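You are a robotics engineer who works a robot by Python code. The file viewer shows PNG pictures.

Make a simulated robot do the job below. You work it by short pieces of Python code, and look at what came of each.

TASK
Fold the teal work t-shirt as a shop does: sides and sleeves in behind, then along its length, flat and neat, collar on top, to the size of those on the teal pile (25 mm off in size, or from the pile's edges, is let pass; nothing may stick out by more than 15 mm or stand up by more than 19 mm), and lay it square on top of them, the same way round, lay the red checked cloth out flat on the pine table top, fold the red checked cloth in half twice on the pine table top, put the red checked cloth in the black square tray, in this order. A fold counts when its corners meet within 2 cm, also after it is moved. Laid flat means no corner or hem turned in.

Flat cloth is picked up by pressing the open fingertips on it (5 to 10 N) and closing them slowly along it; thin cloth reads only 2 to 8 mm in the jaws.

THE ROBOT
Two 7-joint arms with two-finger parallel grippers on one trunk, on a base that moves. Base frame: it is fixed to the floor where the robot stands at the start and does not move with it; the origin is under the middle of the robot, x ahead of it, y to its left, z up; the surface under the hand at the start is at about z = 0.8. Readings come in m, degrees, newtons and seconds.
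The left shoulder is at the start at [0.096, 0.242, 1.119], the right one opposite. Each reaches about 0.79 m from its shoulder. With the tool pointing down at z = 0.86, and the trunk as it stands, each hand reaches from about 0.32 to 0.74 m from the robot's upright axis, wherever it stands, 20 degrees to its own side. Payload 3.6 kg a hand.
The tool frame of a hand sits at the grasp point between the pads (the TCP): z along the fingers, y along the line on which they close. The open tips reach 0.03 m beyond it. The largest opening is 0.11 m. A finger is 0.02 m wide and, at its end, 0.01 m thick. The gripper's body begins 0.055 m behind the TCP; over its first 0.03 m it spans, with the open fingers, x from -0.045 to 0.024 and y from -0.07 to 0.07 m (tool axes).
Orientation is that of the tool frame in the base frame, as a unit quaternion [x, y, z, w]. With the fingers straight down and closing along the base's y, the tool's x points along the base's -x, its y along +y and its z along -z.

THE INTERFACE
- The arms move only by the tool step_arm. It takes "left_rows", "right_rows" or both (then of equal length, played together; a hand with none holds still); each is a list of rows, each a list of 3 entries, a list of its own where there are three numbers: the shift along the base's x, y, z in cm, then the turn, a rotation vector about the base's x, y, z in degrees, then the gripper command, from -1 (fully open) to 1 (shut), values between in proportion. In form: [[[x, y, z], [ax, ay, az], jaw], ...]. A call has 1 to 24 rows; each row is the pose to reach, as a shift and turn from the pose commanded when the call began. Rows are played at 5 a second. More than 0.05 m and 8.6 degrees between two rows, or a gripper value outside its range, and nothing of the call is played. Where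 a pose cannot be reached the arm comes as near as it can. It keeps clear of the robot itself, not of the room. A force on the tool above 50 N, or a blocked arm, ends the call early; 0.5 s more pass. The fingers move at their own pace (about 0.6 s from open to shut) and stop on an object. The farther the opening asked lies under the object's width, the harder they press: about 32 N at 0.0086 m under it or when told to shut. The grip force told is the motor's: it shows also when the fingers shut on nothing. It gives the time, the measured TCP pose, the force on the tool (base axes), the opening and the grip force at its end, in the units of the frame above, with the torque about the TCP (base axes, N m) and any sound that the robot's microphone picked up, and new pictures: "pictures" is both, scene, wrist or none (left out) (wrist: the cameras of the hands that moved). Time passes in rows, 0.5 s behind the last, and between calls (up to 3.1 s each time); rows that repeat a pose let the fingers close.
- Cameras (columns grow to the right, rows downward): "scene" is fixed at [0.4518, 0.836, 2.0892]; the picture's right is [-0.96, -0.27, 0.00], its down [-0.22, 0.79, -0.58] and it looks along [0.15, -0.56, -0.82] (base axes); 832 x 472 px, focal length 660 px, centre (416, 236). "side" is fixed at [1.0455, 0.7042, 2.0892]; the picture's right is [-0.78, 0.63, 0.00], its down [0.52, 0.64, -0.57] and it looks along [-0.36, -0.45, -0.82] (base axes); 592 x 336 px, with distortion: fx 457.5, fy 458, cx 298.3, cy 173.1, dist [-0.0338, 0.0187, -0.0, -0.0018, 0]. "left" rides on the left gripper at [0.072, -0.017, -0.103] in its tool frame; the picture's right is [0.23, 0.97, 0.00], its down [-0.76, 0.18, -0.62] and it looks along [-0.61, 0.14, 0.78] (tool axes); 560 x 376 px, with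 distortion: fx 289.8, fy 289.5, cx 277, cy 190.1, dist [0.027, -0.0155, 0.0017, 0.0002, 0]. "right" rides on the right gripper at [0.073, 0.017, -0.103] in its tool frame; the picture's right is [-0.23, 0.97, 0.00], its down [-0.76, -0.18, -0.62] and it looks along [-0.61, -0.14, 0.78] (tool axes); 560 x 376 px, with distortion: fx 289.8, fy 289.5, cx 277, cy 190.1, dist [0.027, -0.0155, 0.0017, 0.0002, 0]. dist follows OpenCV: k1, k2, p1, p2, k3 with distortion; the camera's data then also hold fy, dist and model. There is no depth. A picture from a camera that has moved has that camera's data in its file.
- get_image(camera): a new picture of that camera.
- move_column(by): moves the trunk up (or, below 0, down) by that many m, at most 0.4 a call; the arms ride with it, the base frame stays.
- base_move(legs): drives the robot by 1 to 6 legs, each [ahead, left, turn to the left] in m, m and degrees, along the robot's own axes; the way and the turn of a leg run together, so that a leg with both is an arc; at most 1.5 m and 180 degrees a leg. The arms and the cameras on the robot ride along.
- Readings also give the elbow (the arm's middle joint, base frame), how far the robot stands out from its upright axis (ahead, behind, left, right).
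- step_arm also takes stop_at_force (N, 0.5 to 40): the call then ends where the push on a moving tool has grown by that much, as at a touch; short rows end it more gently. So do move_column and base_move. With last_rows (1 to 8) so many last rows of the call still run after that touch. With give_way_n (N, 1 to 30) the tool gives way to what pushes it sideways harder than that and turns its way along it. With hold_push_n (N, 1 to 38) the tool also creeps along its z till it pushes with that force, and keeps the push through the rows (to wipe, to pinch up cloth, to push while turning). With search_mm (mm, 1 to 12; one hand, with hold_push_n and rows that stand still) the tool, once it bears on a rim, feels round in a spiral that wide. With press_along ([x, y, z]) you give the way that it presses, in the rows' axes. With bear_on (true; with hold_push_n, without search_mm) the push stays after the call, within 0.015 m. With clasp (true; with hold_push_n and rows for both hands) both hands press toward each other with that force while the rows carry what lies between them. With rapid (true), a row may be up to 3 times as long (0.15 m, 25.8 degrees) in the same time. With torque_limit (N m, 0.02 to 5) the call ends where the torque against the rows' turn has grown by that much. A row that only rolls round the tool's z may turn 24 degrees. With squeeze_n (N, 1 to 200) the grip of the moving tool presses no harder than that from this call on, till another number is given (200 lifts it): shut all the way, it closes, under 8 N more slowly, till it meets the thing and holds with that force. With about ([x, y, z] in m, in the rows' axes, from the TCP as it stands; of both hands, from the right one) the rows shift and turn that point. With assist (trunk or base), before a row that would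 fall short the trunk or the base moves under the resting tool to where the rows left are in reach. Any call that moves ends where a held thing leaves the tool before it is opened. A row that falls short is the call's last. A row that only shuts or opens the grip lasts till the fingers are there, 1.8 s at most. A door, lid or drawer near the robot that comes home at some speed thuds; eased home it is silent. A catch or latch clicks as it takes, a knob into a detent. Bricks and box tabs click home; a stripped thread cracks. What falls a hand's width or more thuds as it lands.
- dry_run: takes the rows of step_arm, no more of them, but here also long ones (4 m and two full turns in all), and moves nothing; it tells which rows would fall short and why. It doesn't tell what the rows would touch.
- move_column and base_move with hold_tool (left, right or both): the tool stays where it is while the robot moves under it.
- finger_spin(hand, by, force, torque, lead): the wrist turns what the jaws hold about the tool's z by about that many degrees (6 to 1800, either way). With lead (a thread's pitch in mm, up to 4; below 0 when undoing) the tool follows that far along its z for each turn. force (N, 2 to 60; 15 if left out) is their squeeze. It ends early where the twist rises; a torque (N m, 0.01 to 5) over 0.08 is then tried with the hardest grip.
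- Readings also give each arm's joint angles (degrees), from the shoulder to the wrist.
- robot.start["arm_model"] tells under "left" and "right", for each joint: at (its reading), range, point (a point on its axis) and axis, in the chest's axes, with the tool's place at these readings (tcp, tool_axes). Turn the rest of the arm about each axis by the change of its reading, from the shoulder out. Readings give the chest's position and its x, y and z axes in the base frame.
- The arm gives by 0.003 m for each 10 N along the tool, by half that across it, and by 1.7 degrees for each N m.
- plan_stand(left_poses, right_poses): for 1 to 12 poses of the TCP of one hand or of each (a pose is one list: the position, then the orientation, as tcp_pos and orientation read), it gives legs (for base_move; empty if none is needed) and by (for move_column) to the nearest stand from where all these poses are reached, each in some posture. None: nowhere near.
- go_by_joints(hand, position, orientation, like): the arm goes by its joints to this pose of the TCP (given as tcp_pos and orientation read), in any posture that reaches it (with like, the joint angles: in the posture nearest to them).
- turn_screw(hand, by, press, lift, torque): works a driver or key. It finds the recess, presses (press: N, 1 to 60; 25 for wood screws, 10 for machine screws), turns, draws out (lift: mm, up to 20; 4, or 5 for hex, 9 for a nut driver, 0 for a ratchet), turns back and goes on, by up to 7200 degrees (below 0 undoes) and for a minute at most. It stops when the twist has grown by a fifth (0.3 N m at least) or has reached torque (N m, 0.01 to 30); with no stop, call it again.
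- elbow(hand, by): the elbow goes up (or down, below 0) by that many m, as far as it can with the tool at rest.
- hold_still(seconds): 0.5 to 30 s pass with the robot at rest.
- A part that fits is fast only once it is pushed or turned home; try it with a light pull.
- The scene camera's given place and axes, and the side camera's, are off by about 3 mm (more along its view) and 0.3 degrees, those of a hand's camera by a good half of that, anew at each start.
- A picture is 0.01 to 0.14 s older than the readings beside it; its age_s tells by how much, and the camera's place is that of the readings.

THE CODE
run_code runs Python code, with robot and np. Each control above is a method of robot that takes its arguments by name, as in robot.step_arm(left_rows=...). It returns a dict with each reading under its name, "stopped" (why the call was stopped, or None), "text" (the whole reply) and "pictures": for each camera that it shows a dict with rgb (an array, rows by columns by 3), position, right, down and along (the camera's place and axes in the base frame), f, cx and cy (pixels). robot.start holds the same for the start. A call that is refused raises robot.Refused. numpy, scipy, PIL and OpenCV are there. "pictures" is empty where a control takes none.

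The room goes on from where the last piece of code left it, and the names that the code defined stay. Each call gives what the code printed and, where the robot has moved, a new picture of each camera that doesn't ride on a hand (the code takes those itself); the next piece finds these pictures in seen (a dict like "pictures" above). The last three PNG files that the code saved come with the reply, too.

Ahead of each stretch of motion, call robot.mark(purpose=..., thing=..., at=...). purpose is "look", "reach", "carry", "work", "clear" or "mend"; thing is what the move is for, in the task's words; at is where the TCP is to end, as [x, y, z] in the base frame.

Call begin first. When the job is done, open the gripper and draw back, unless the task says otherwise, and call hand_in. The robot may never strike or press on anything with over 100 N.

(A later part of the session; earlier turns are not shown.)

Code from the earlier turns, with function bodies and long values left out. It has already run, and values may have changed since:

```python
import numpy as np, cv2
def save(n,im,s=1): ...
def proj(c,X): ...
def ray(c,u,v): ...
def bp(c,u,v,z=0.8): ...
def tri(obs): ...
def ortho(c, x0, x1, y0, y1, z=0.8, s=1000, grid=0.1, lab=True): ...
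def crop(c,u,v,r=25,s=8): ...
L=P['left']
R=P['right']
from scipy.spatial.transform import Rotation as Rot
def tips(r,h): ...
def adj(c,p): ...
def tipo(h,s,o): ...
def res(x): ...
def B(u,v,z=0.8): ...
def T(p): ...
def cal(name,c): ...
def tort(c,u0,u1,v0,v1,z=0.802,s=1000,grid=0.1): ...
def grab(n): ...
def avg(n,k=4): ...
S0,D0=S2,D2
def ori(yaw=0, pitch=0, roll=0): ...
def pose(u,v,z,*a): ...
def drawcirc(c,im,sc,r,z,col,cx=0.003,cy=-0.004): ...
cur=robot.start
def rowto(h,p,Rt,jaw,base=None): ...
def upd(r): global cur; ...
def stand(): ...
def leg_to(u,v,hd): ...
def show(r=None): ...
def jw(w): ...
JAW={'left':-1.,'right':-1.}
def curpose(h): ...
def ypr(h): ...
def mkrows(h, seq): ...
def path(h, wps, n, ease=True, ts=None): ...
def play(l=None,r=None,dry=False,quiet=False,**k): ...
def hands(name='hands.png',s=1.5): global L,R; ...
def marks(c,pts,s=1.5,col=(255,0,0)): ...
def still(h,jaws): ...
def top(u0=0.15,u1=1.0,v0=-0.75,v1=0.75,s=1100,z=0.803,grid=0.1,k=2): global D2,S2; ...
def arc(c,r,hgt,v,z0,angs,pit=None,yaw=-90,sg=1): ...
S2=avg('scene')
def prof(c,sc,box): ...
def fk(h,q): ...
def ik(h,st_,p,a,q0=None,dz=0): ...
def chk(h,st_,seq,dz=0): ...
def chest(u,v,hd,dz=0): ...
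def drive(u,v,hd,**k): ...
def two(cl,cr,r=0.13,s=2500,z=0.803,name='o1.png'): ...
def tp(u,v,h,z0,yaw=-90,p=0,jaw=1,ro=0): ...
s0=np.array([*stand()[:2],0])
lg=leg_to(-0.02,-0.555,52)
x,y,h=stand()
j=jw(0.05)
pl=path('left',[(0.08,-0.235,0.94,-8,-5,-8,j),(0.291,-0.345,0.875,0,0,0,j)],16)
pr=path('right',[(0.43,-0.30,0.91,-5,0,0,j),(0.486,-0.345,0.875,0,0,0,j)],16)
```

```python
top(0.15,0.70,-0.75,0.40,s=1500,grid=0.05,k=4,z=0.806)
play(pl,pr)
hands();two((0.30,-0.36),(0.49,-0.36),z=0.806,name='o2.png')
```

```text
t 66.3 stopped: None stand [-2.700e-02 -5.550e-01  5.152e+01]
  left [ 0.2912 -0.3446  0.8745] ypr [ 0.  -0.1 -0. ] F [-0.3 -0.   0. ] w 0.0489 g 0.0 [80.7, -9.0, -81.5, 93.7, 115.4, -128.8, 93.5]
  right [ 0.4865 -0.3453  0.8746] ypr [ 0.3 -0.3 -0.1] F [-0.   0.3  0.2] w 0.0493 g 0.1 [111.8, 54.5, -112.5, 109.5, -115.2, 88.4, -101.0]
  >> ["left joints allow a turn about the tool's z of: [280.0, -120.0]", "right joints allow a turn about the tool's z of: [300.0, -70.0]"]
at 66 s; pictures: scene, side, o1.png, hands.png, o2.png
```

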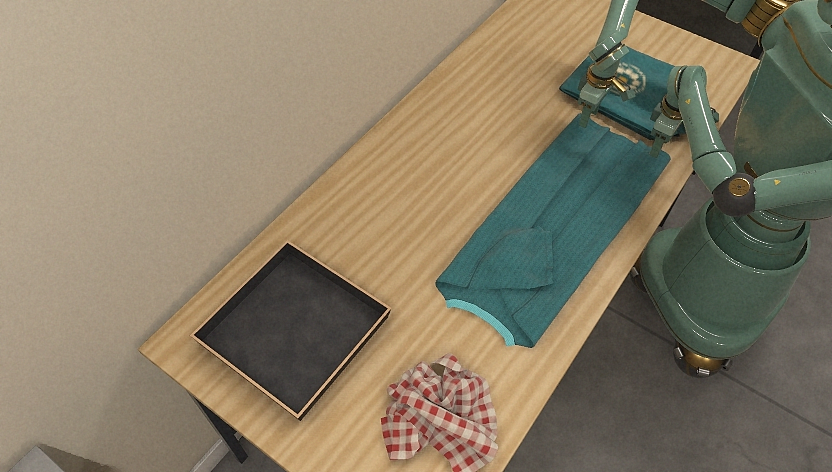

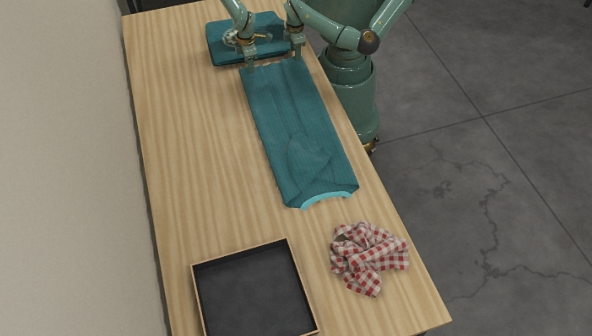

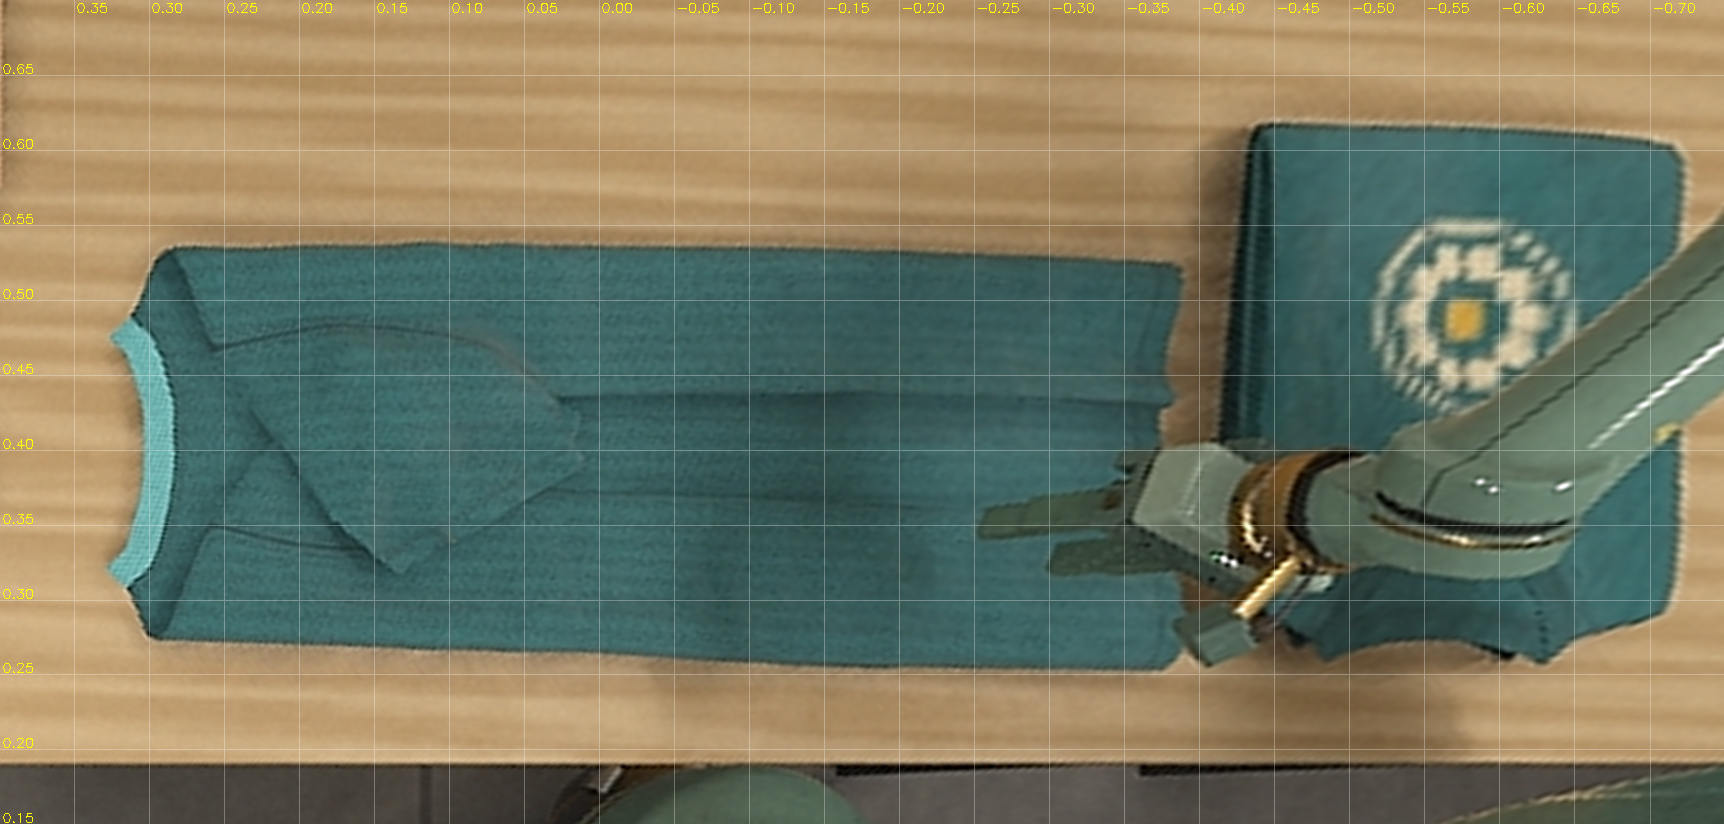

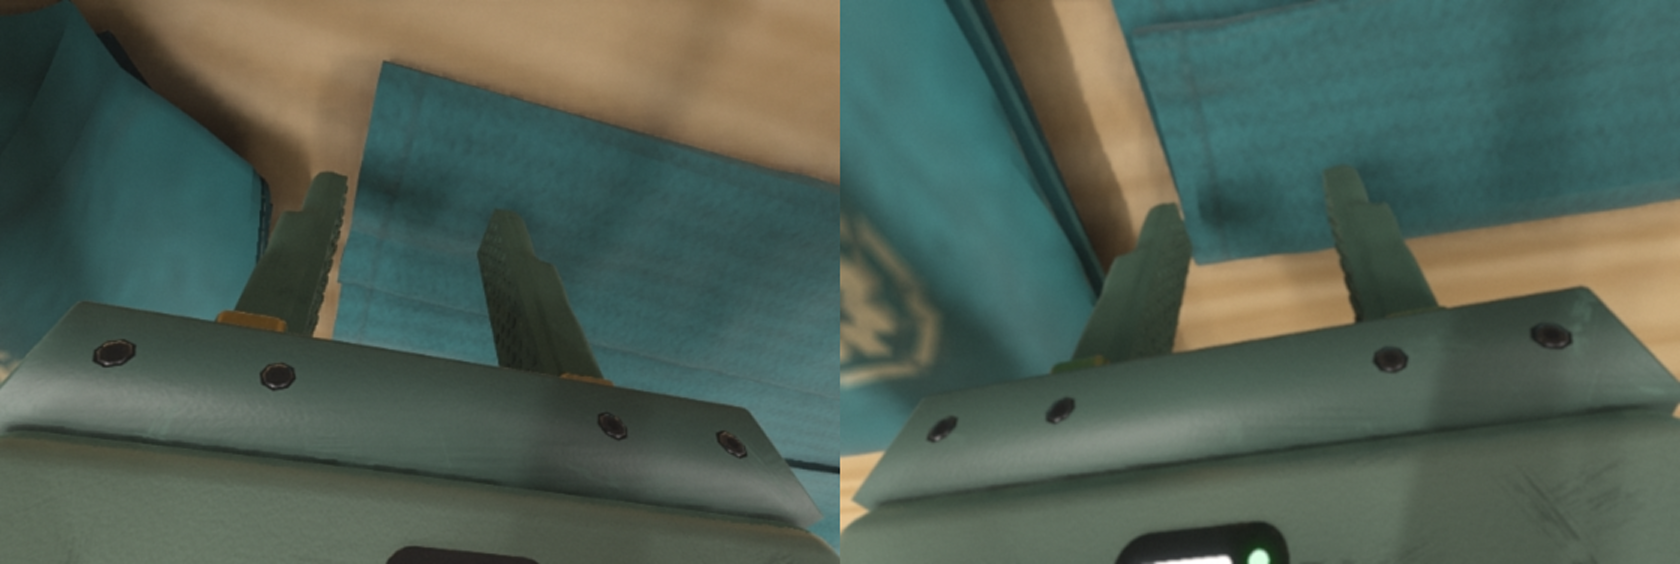

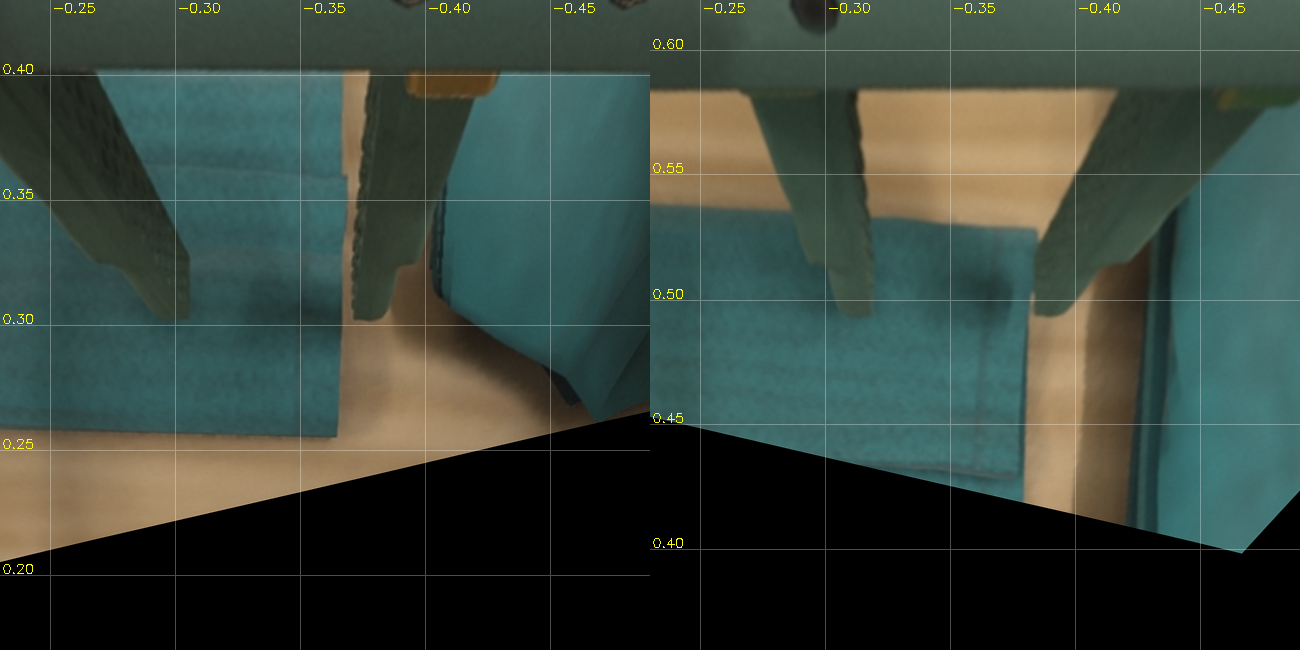

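```python
def toolpt(h,p): return np.array(cur[h+'_tcp_pos'])+Rot.from_quat(cur[h+'_orientation']).apply(p)
S2=avg('scene',3);D2=avg('side',3)
rows=[]
for h,c in(('left',L),('right',R)):
    w=cur[h+'_width'];row=[]
    for s in(-1,1):
        u,v=proj(c,toolpt(h,[0.01,s*w/2,0.03]));row.append(crop(c,u,v));print(h,s,u,v)
    for cc in(S2,D2):
        u,v=proj(cc,toolpt(h,[0,w/2+0.01,0.03]));row.append(crop(cc,u,v));print(u,v)
    rows.append(np.hstack(row))
save('c.png',np.clip(np.vstack(rows)*1.4,0,255).astype(np.uint8))
```

```text
left -1 232.17334229882266 112.42323515099652
left 1 327.3970548913786 132.81252328604538
650.6562485334302 157.48957323242075
298.2083131329372 61.8571078069109
right -1 226.01603482637807 134.46073231257995
right 1 322.39760447851313 113.41354016502903
581.4429473125151 124.33021760397561
250.9755753510008 72.25492970486476
at 66 s; pictures: c.png
```

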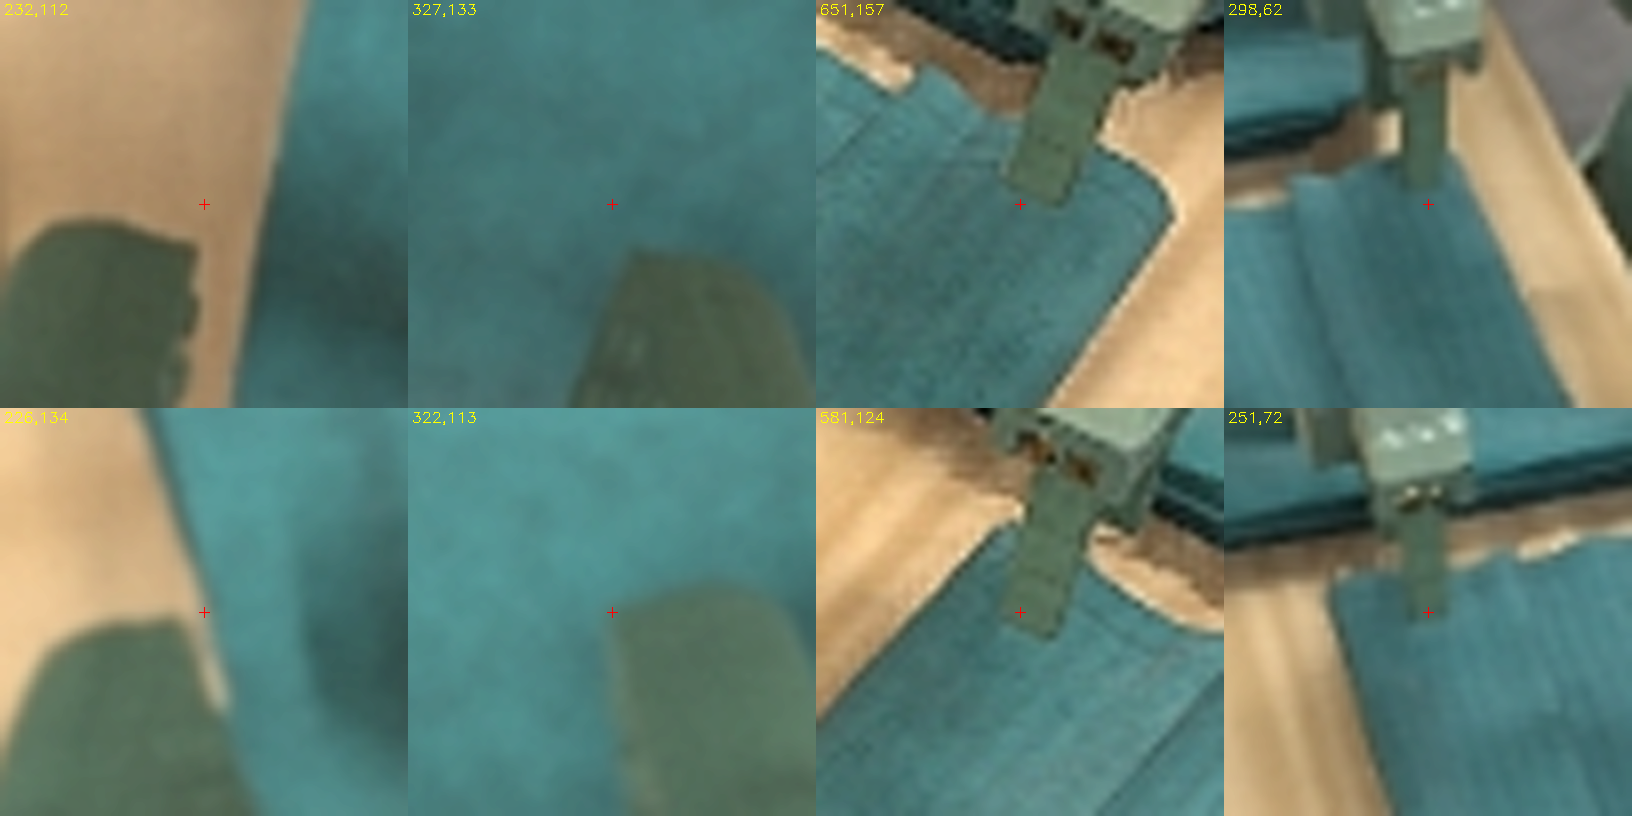

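```python
def hcal(h,c):
    c=dict(c)
    c['position']=c['position']+(-0.0028*c['down']-0.00035*c['right'] if h=='left' else 0.00085*c['right']);return c
def hands(name='hands.png',s=1.5):
    global L,R
    L=hcal('left',robot.get_image(camera='left')['pictures']['left']);R=hcal('right',robot.get_image(camera='right')['pictures']['right'])
    if name: save(name,np.hstack([L['rgb'],R['rgb']]),s)
def pinch(ws,hs=('left','right'),f=7,n=4):
    a={h[0]:still(h,[JAW[h]]*n) for h in hs};play(**a,hold_push_n=f)
    cl=[jw(w) for w in ws]+[1,1]
    a={h[0]:still(h,cl) for h in hs};play(**a,hold_push_n=f)
pl=path('left',[(0.292,-0.333,0.843,0,0,0,j)],3)
pr=path('right',[(0.488,-0.348,0.843,0,0,0,j)],3)
play(pl,pr,quiet=True)
pinch([0.042,0.034,0.026,0.018],n=5)
hands();top(0.15,0.70,-0.6,0.40,s=1600,grid=0.05,z=0.806)
```

```text
>> ["left joints allow a turn about the tool's z of: [270.0, -90.0]", "right joints allow a turn about the tool's z of: [300.0, -80.0]"]
t 68.9 stopped: None stand [-2.700e-02 -5.550e-01  5.152e+01]
  left [ 0.2909 -0.3336  0.833 ] ypr [-0.2  0.1  0.2] F [0.3 1.  4.8] w 0.0489 g 0.1 [73.9, -7.4, -81.7, 91.8, 106.8, -127.4, 87.9]
  right [ 0.488  -0.3481  0.8377] ypr [-0.3  0.2  0.2] F [ 0.3 -2.   8.3] w 0.0494 g 0.2 [106.9, 54.0, -113.3, 108.2, -117.9, 83.7, -98.1]
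  >> ["left joints allow a turn about the tool's z of: [270.0, -90.0]", "right joints allow a turn about the tool's z of: [300.0, -80.0]"]
t 71.8 stopped: None stand [-2.700e-02 -5.550e-01  5.152e+01]
  left [ 0.2912 -0.3339  0.8323] ypr [-0.4  0.2 -0.2] F [0.2 0.7 8. ] w 0.0036 g 31.5 [73.6, -7.3, -81.4, 91.8, 106.5, -127.0, 87.2]
  right [ 0.4875 -0.3472  0.8385] ypr [-0.1  0.2  0.2] F [-0.5  0.5  6.8] w 0.0078 g 25.6 [107.0, 54.0, -113.2, 108.2, -117.8, 83.8, -98.4]
  >> ["left joints allow a turn about the tool's z of: [270.0, -90.0]", "right joints allow a turn about the tool's z of: [300.0, -80.0]"]
at 72 s; pictures: scene, side, hands.png, o1.png, o2.png
```

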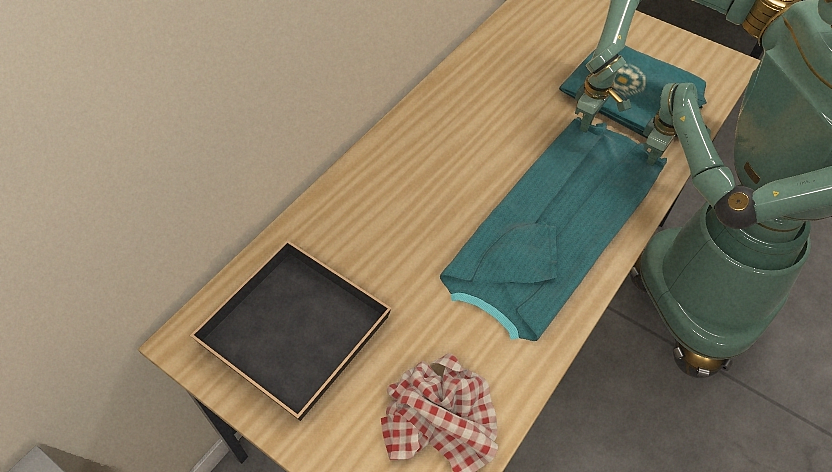

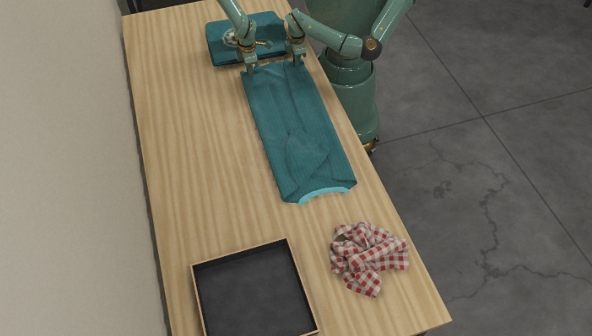

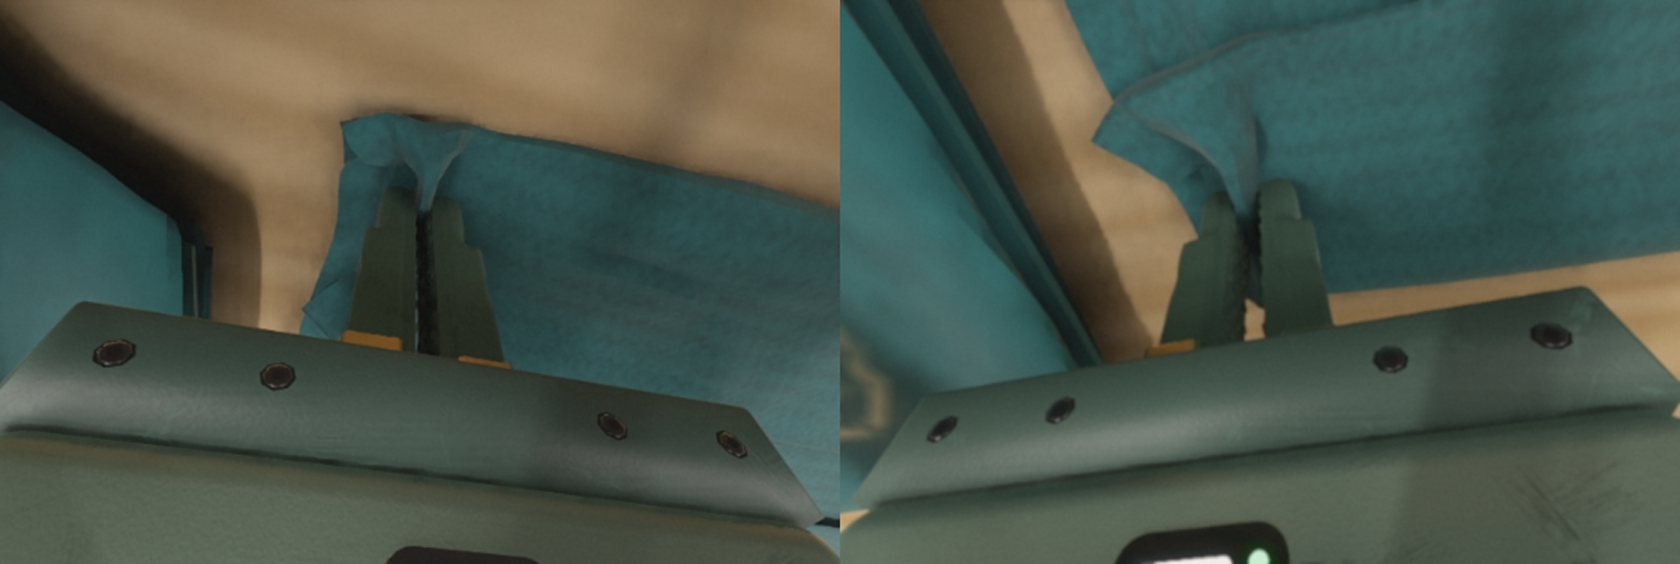

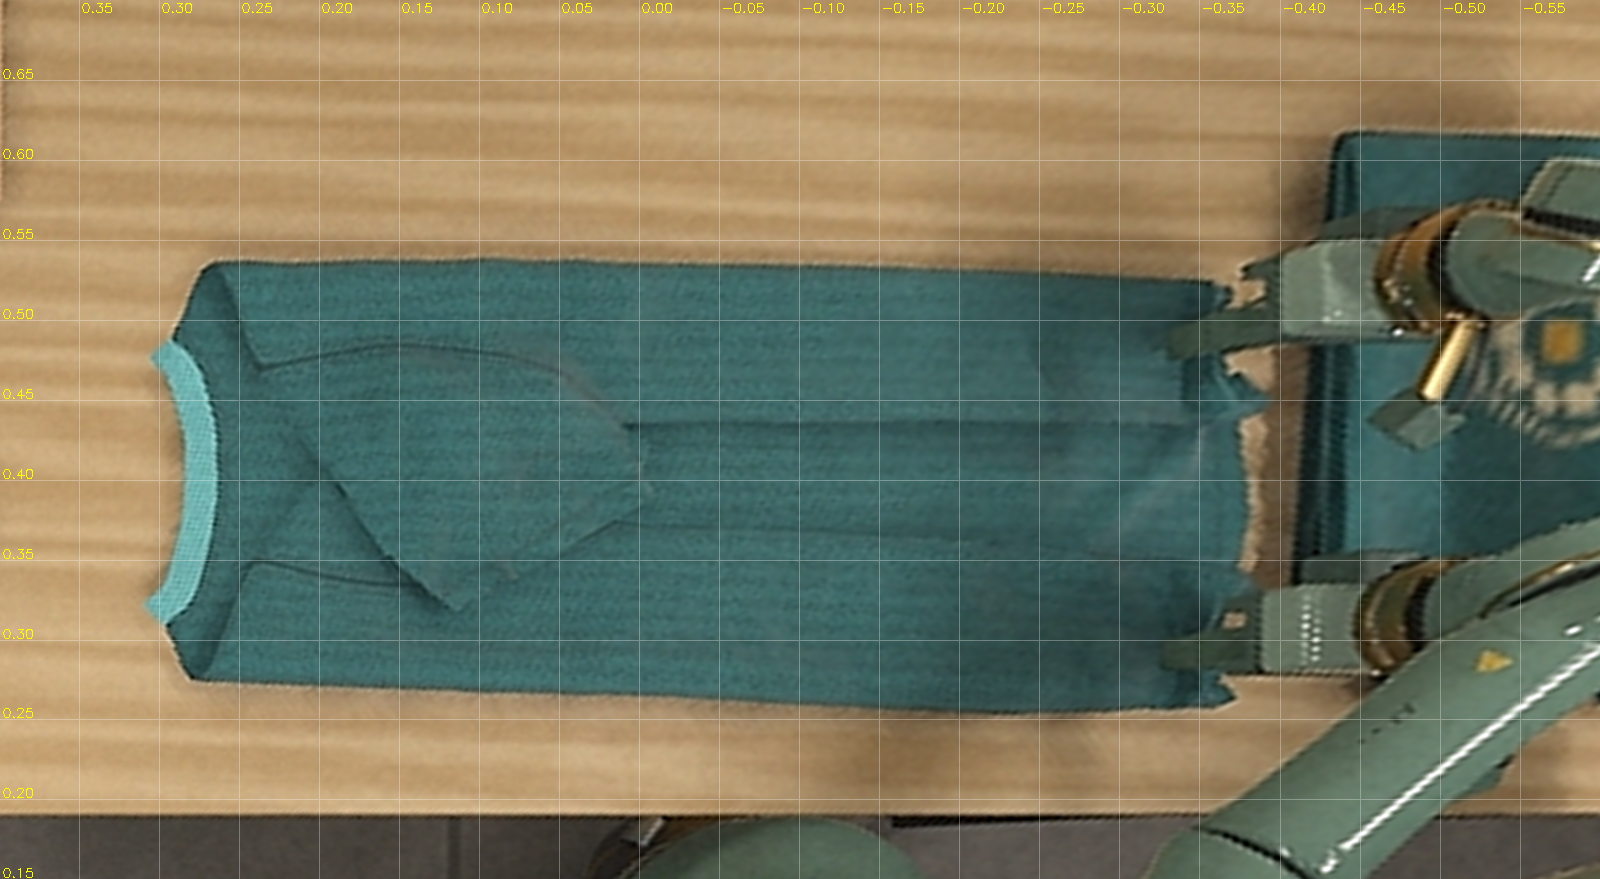

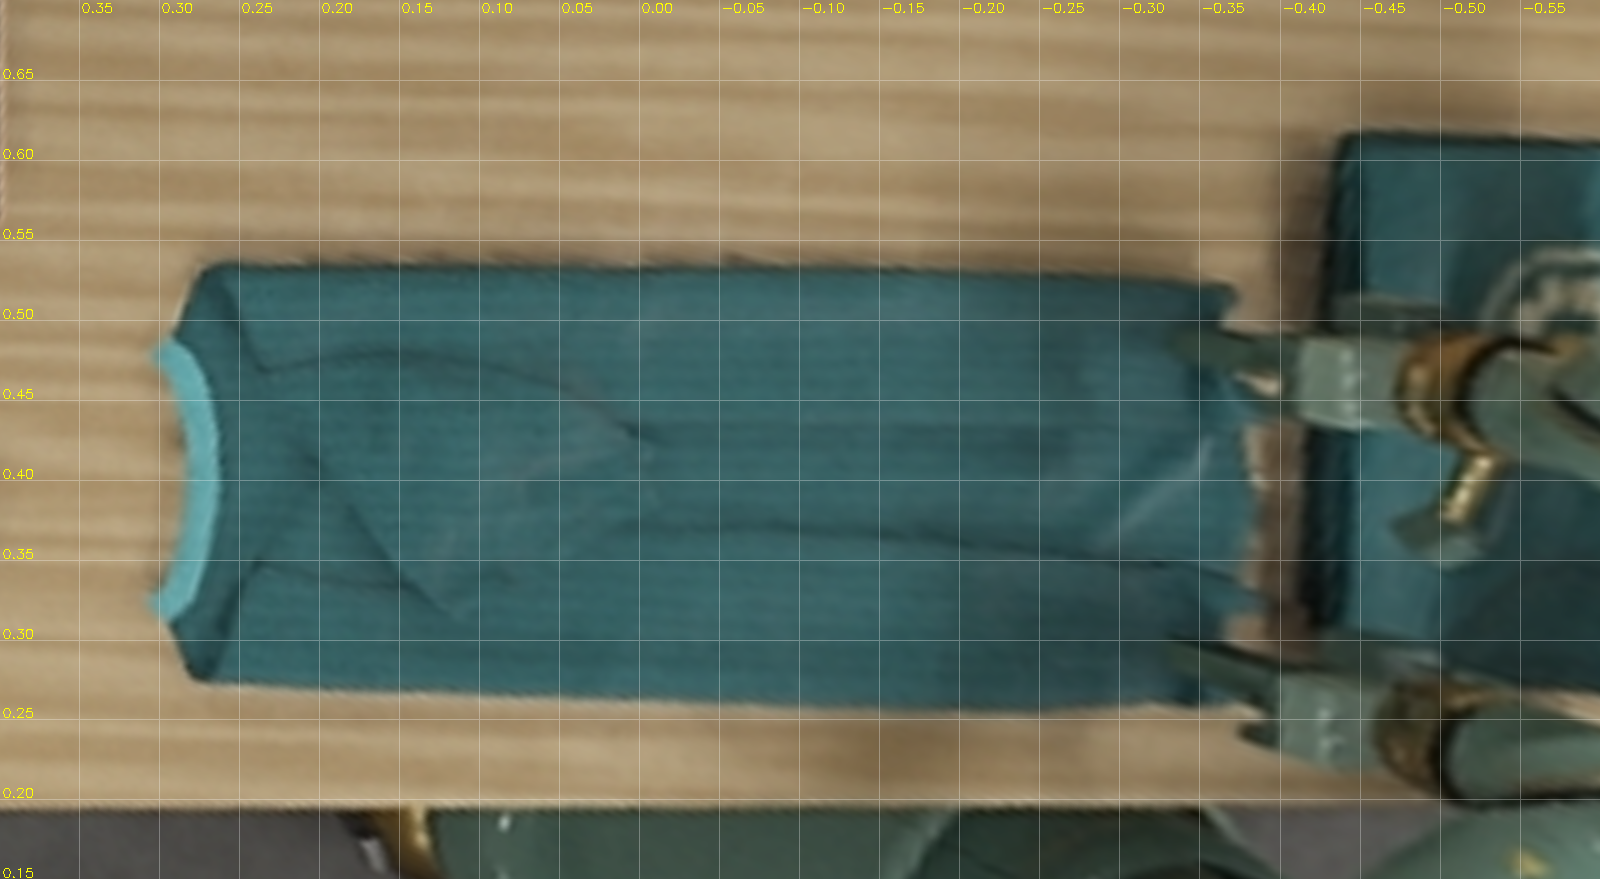

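```python
robot.mark(purpose='work',thing='teal work t-shirt, fold along its length',at=B(0.305,0.22,0.85).tolist())
pl=path('left',[tp(0.292,-0.305,0.045,.835,0),tp(0.298,-0.130,0.215,.835,0,ro=8)],12,ts=[0.22,1])
pr=path('right',[tp(0.488,-0.318,0.045,.840,0),tp(0.494,-0.143,0.215,.840,0,ro=8)],12,ts=[0.22,1])
q=play(pl,pr,dry=True)
if 'every row' in q['text']: play(pl,pr)
hands()
def zoom(b1,b2,s1=3,s2=4,name='z.png',g=1.3,k=2):
    global S2,D2
    S2=avg('scene',k);D2=avg('side',k)
    a=cv2.resize(S2['rgb'][b1[1]:b1[3],b1[0]:b1[2]],None,fx=s1,fy=s1,interpolation=cv2.INTER_CUBIC)
    b=cv2.resize(D2['rgb'][b2[1]:b2[3],b2[0]:b2[2]],None,fx=s2,fy=s2,interpolation=cv2.INTER_CUBIC)
    H=max(len(a),len(b));f=lambda x:np.pad(x,((0,H-len(x)),(0,0),(0,0)))
    save(name,np.clip(np.hstack([f(a),f(b)])*g,0,255).astype(np.uint8))
zoom((420,40,720,360),(190,0,400,230))
```

```text
every row is in reach
t 74.7 stopped: None stand [-2.700e-02 -5.550e-01  5.152e+01]
  left [ 0.2988 -0.1338  1.0469] ypr [0.1 0.2 8.3] F [ 0.2  0.1 -0.2] w 0.0036 g 31.8 [107.5, 6.2, -75.1, 79.4, 138.3, -140.1, 74.4]
  right [ 0.4949 -0.1477  1.0515] ypr [-0.1  0.   8.1] F [ 0.1 -0.2 -0.6] w 0.0076 g 25.0 [122.2, 21.5, -103.9, 61.8, -103.0, 103.0, -121.9]
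  >> ["left joints allow a turn about the tool's z of: [260.0, -140.0]", "right joints allow a turn about the tool's z of: [300.0, -50.0]"]
at 75 s; pictures: scene, side, hands.png, z.png
```

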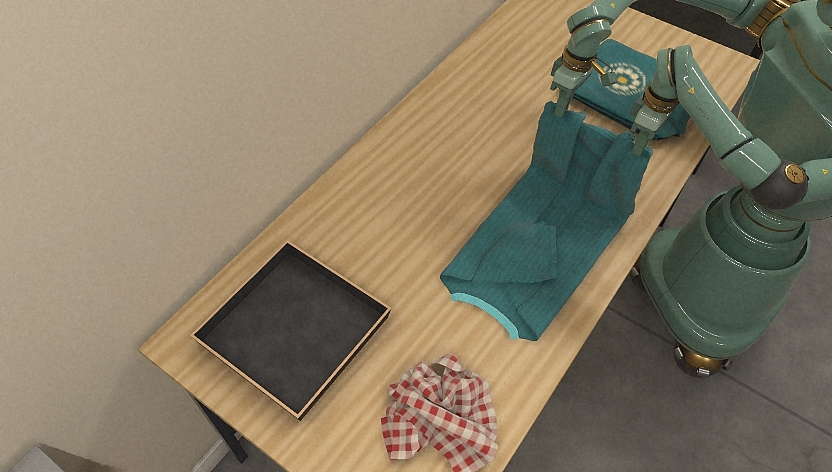

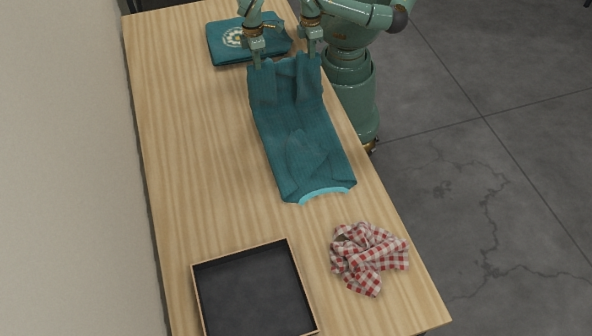

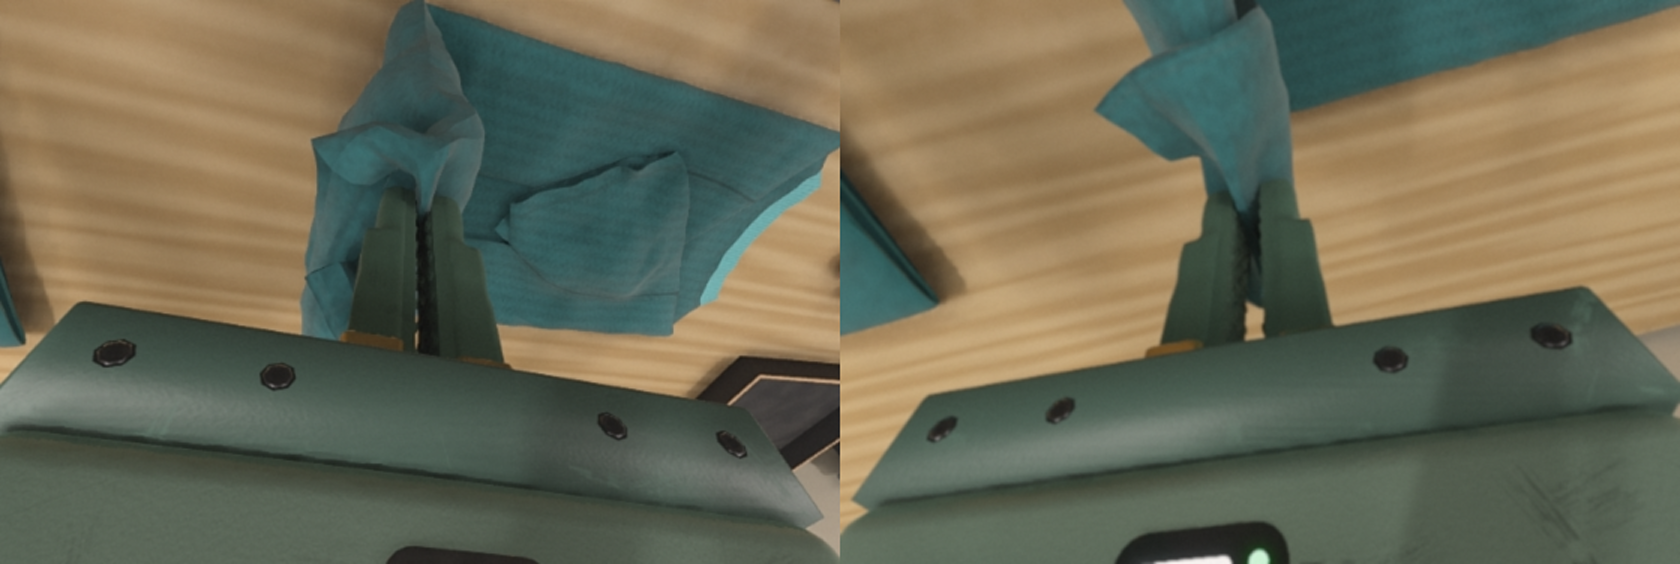

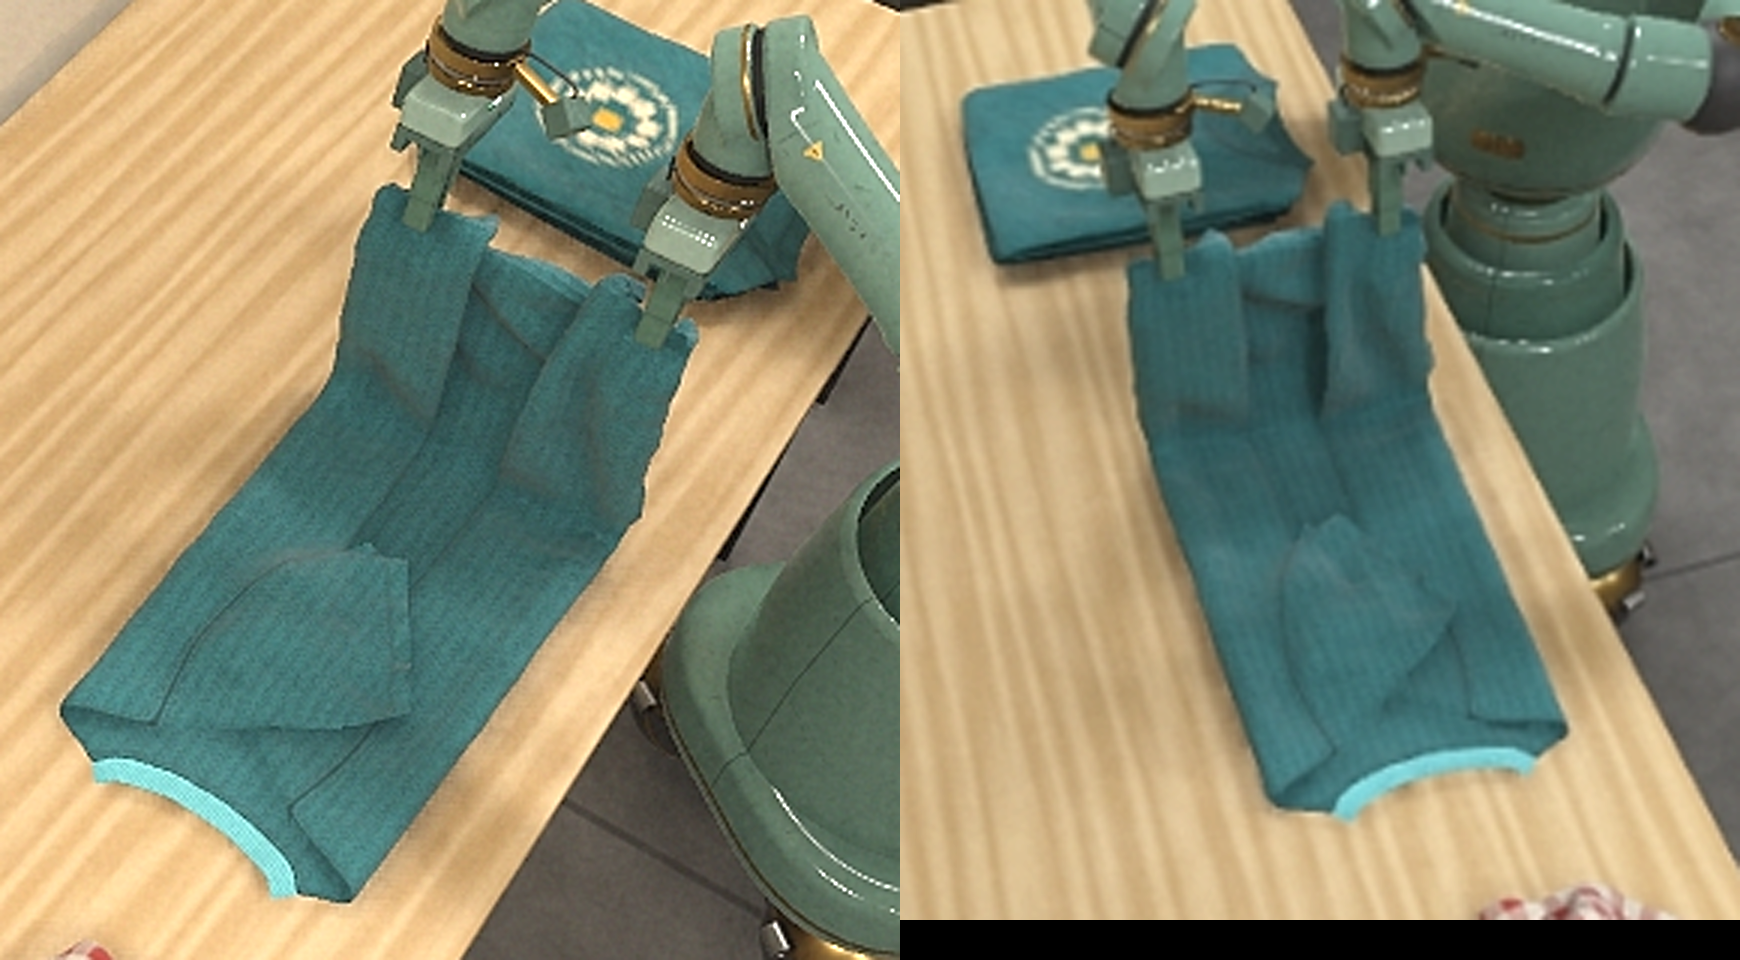

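```python
drive(-0.022,-0.425,51.5)
drive(-0.015,-0.19,52,hold_tool='both')
pl=path('left',[tp(0.305,0.10,0.135,.835,0,ro=0),tp(0.307,0.175,0.065,.835,0,ro=-8)],10)
pr=path('right',[tp(0.501,0.088,0.135,.840,0,ro=0),tp(0.503,0.163,0.065,.840,0,ro=-8)],10)
q=play(pl,pr,dry=True)
zoom((420,40,720,360),(190,0,400,230))
```

```text
t 77.2 stopped: None stand [-2.000e-02 -4.250e-01  5.142e+01]
  left [ 0.3015 -0.0048  1.0463] ypr [0.  0.2 8.1] F [-0.5  0.2 -0.5] w 0.0036 g 32.0 [107.6, 6.3, -75.1, 79.5, 138.4, -140.0, 74.5]
  right [ 0.4977 -0.0192  1.051 ] ypr [-0.2  0.1  7.9] F [ 0.4  0.5 -0.5] w 0.0076 g 24.5 [122.2, 21.6, -103.8, 61.9, -103.0, 102.9, -121.8]
t 83.1 stopped: None stand [-1.600e-02 -1.860e-01  5.172e+01]
  left [ 0.3055 -0.0057  1.0468] ypr [0.  0.4 8. ] F [ 0.4  0.1 -0.4] w 0.0036 g 31.6 [118.3, -16.1, -80.6, 88.2, 145.0, -126.6, 98.6]
  right [ 0.5014 -0.021   1.0513] ypr [-0.1  0.1  8.1] F [ 0.2  0.2 -0.5] w 0.0076 g 25.3 [135.5, 66.6, -105.7, 116.5, -108.6, 109.2, -113.9]
every row is in reach
at 83 s; pictures: scene, side, z.png
```

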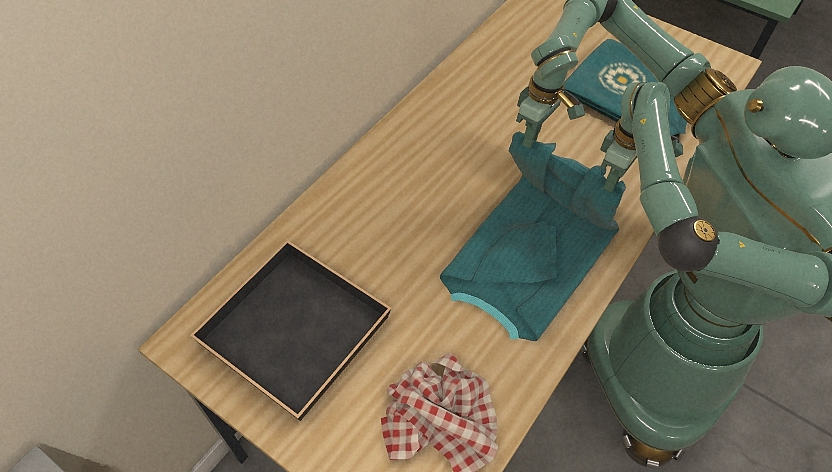

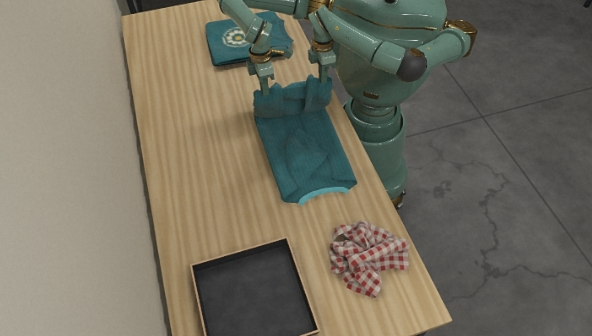

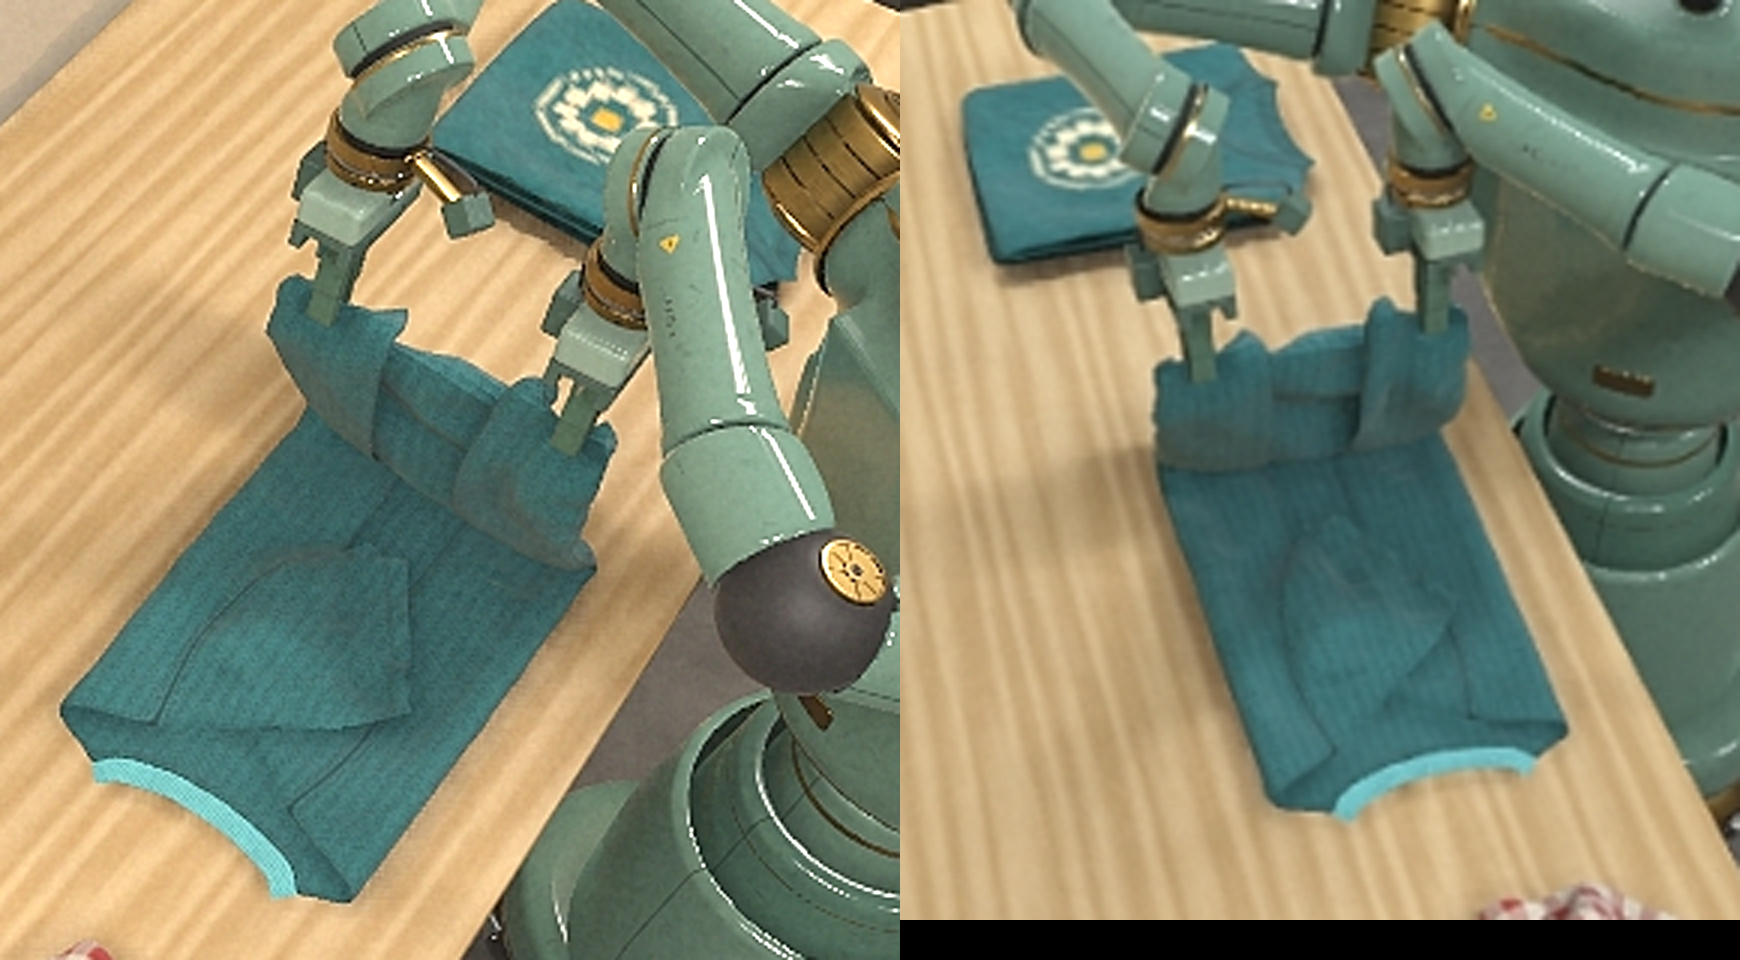

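```python
pl=path('left',[tp(0.306,0.05,0.195,.835,0,ro=4),tp(0.307,0.115,0.128,.835,0,ro=-2),tp(0.308,0.178,0.062,.835,0,ro=-8)],11)
pr=path('right',[tp(0.502,0.037,0.195,.840,0,ro=4),tp(0.503,0.102,0.128,.840,0,ro=-2),tp(0.504,0.165,0.062,.840,0,ro=-8)],11)
q=play(pl,pr,dry=True)
if 'every row' in q['text']: play(pl,pr)
hands();top(0.15,0.70,-0.3,0.45,s=2000,grid=0.05,z=0.808)
```

```text
every row is in reach
t 85.9 stopped: None stand [-1.600e-02 -1.860e-01  5.172e+01]
  left [0.3078 0.1823 0.8967] ypr [ 0.1 -0.2 -7.8] F [-0.3 -0.1 -0.1] w 0.0036 g 31.3 [84.8, 6.6, -72.2, 83.0, 121.5, -124.7, 64.9]
  right [0.5042 0.169  0.9017] ypr [-0.1 -0.2 -8. ] F [-0.7 -0.5  0. ] w 0.0076 g 24.8 [110.3, 22.4, -110.9, 66.5, -107.2, 102.5, -118.9]
  >> ["left joints allow a turn about the tool's z of: [250.0, -150.0]", "right joints allow a turn about the tool's z of: [310.0, -50.0]"]
at 86 s; pictures: scene, side, hands.png, o1.png, o2.png
```

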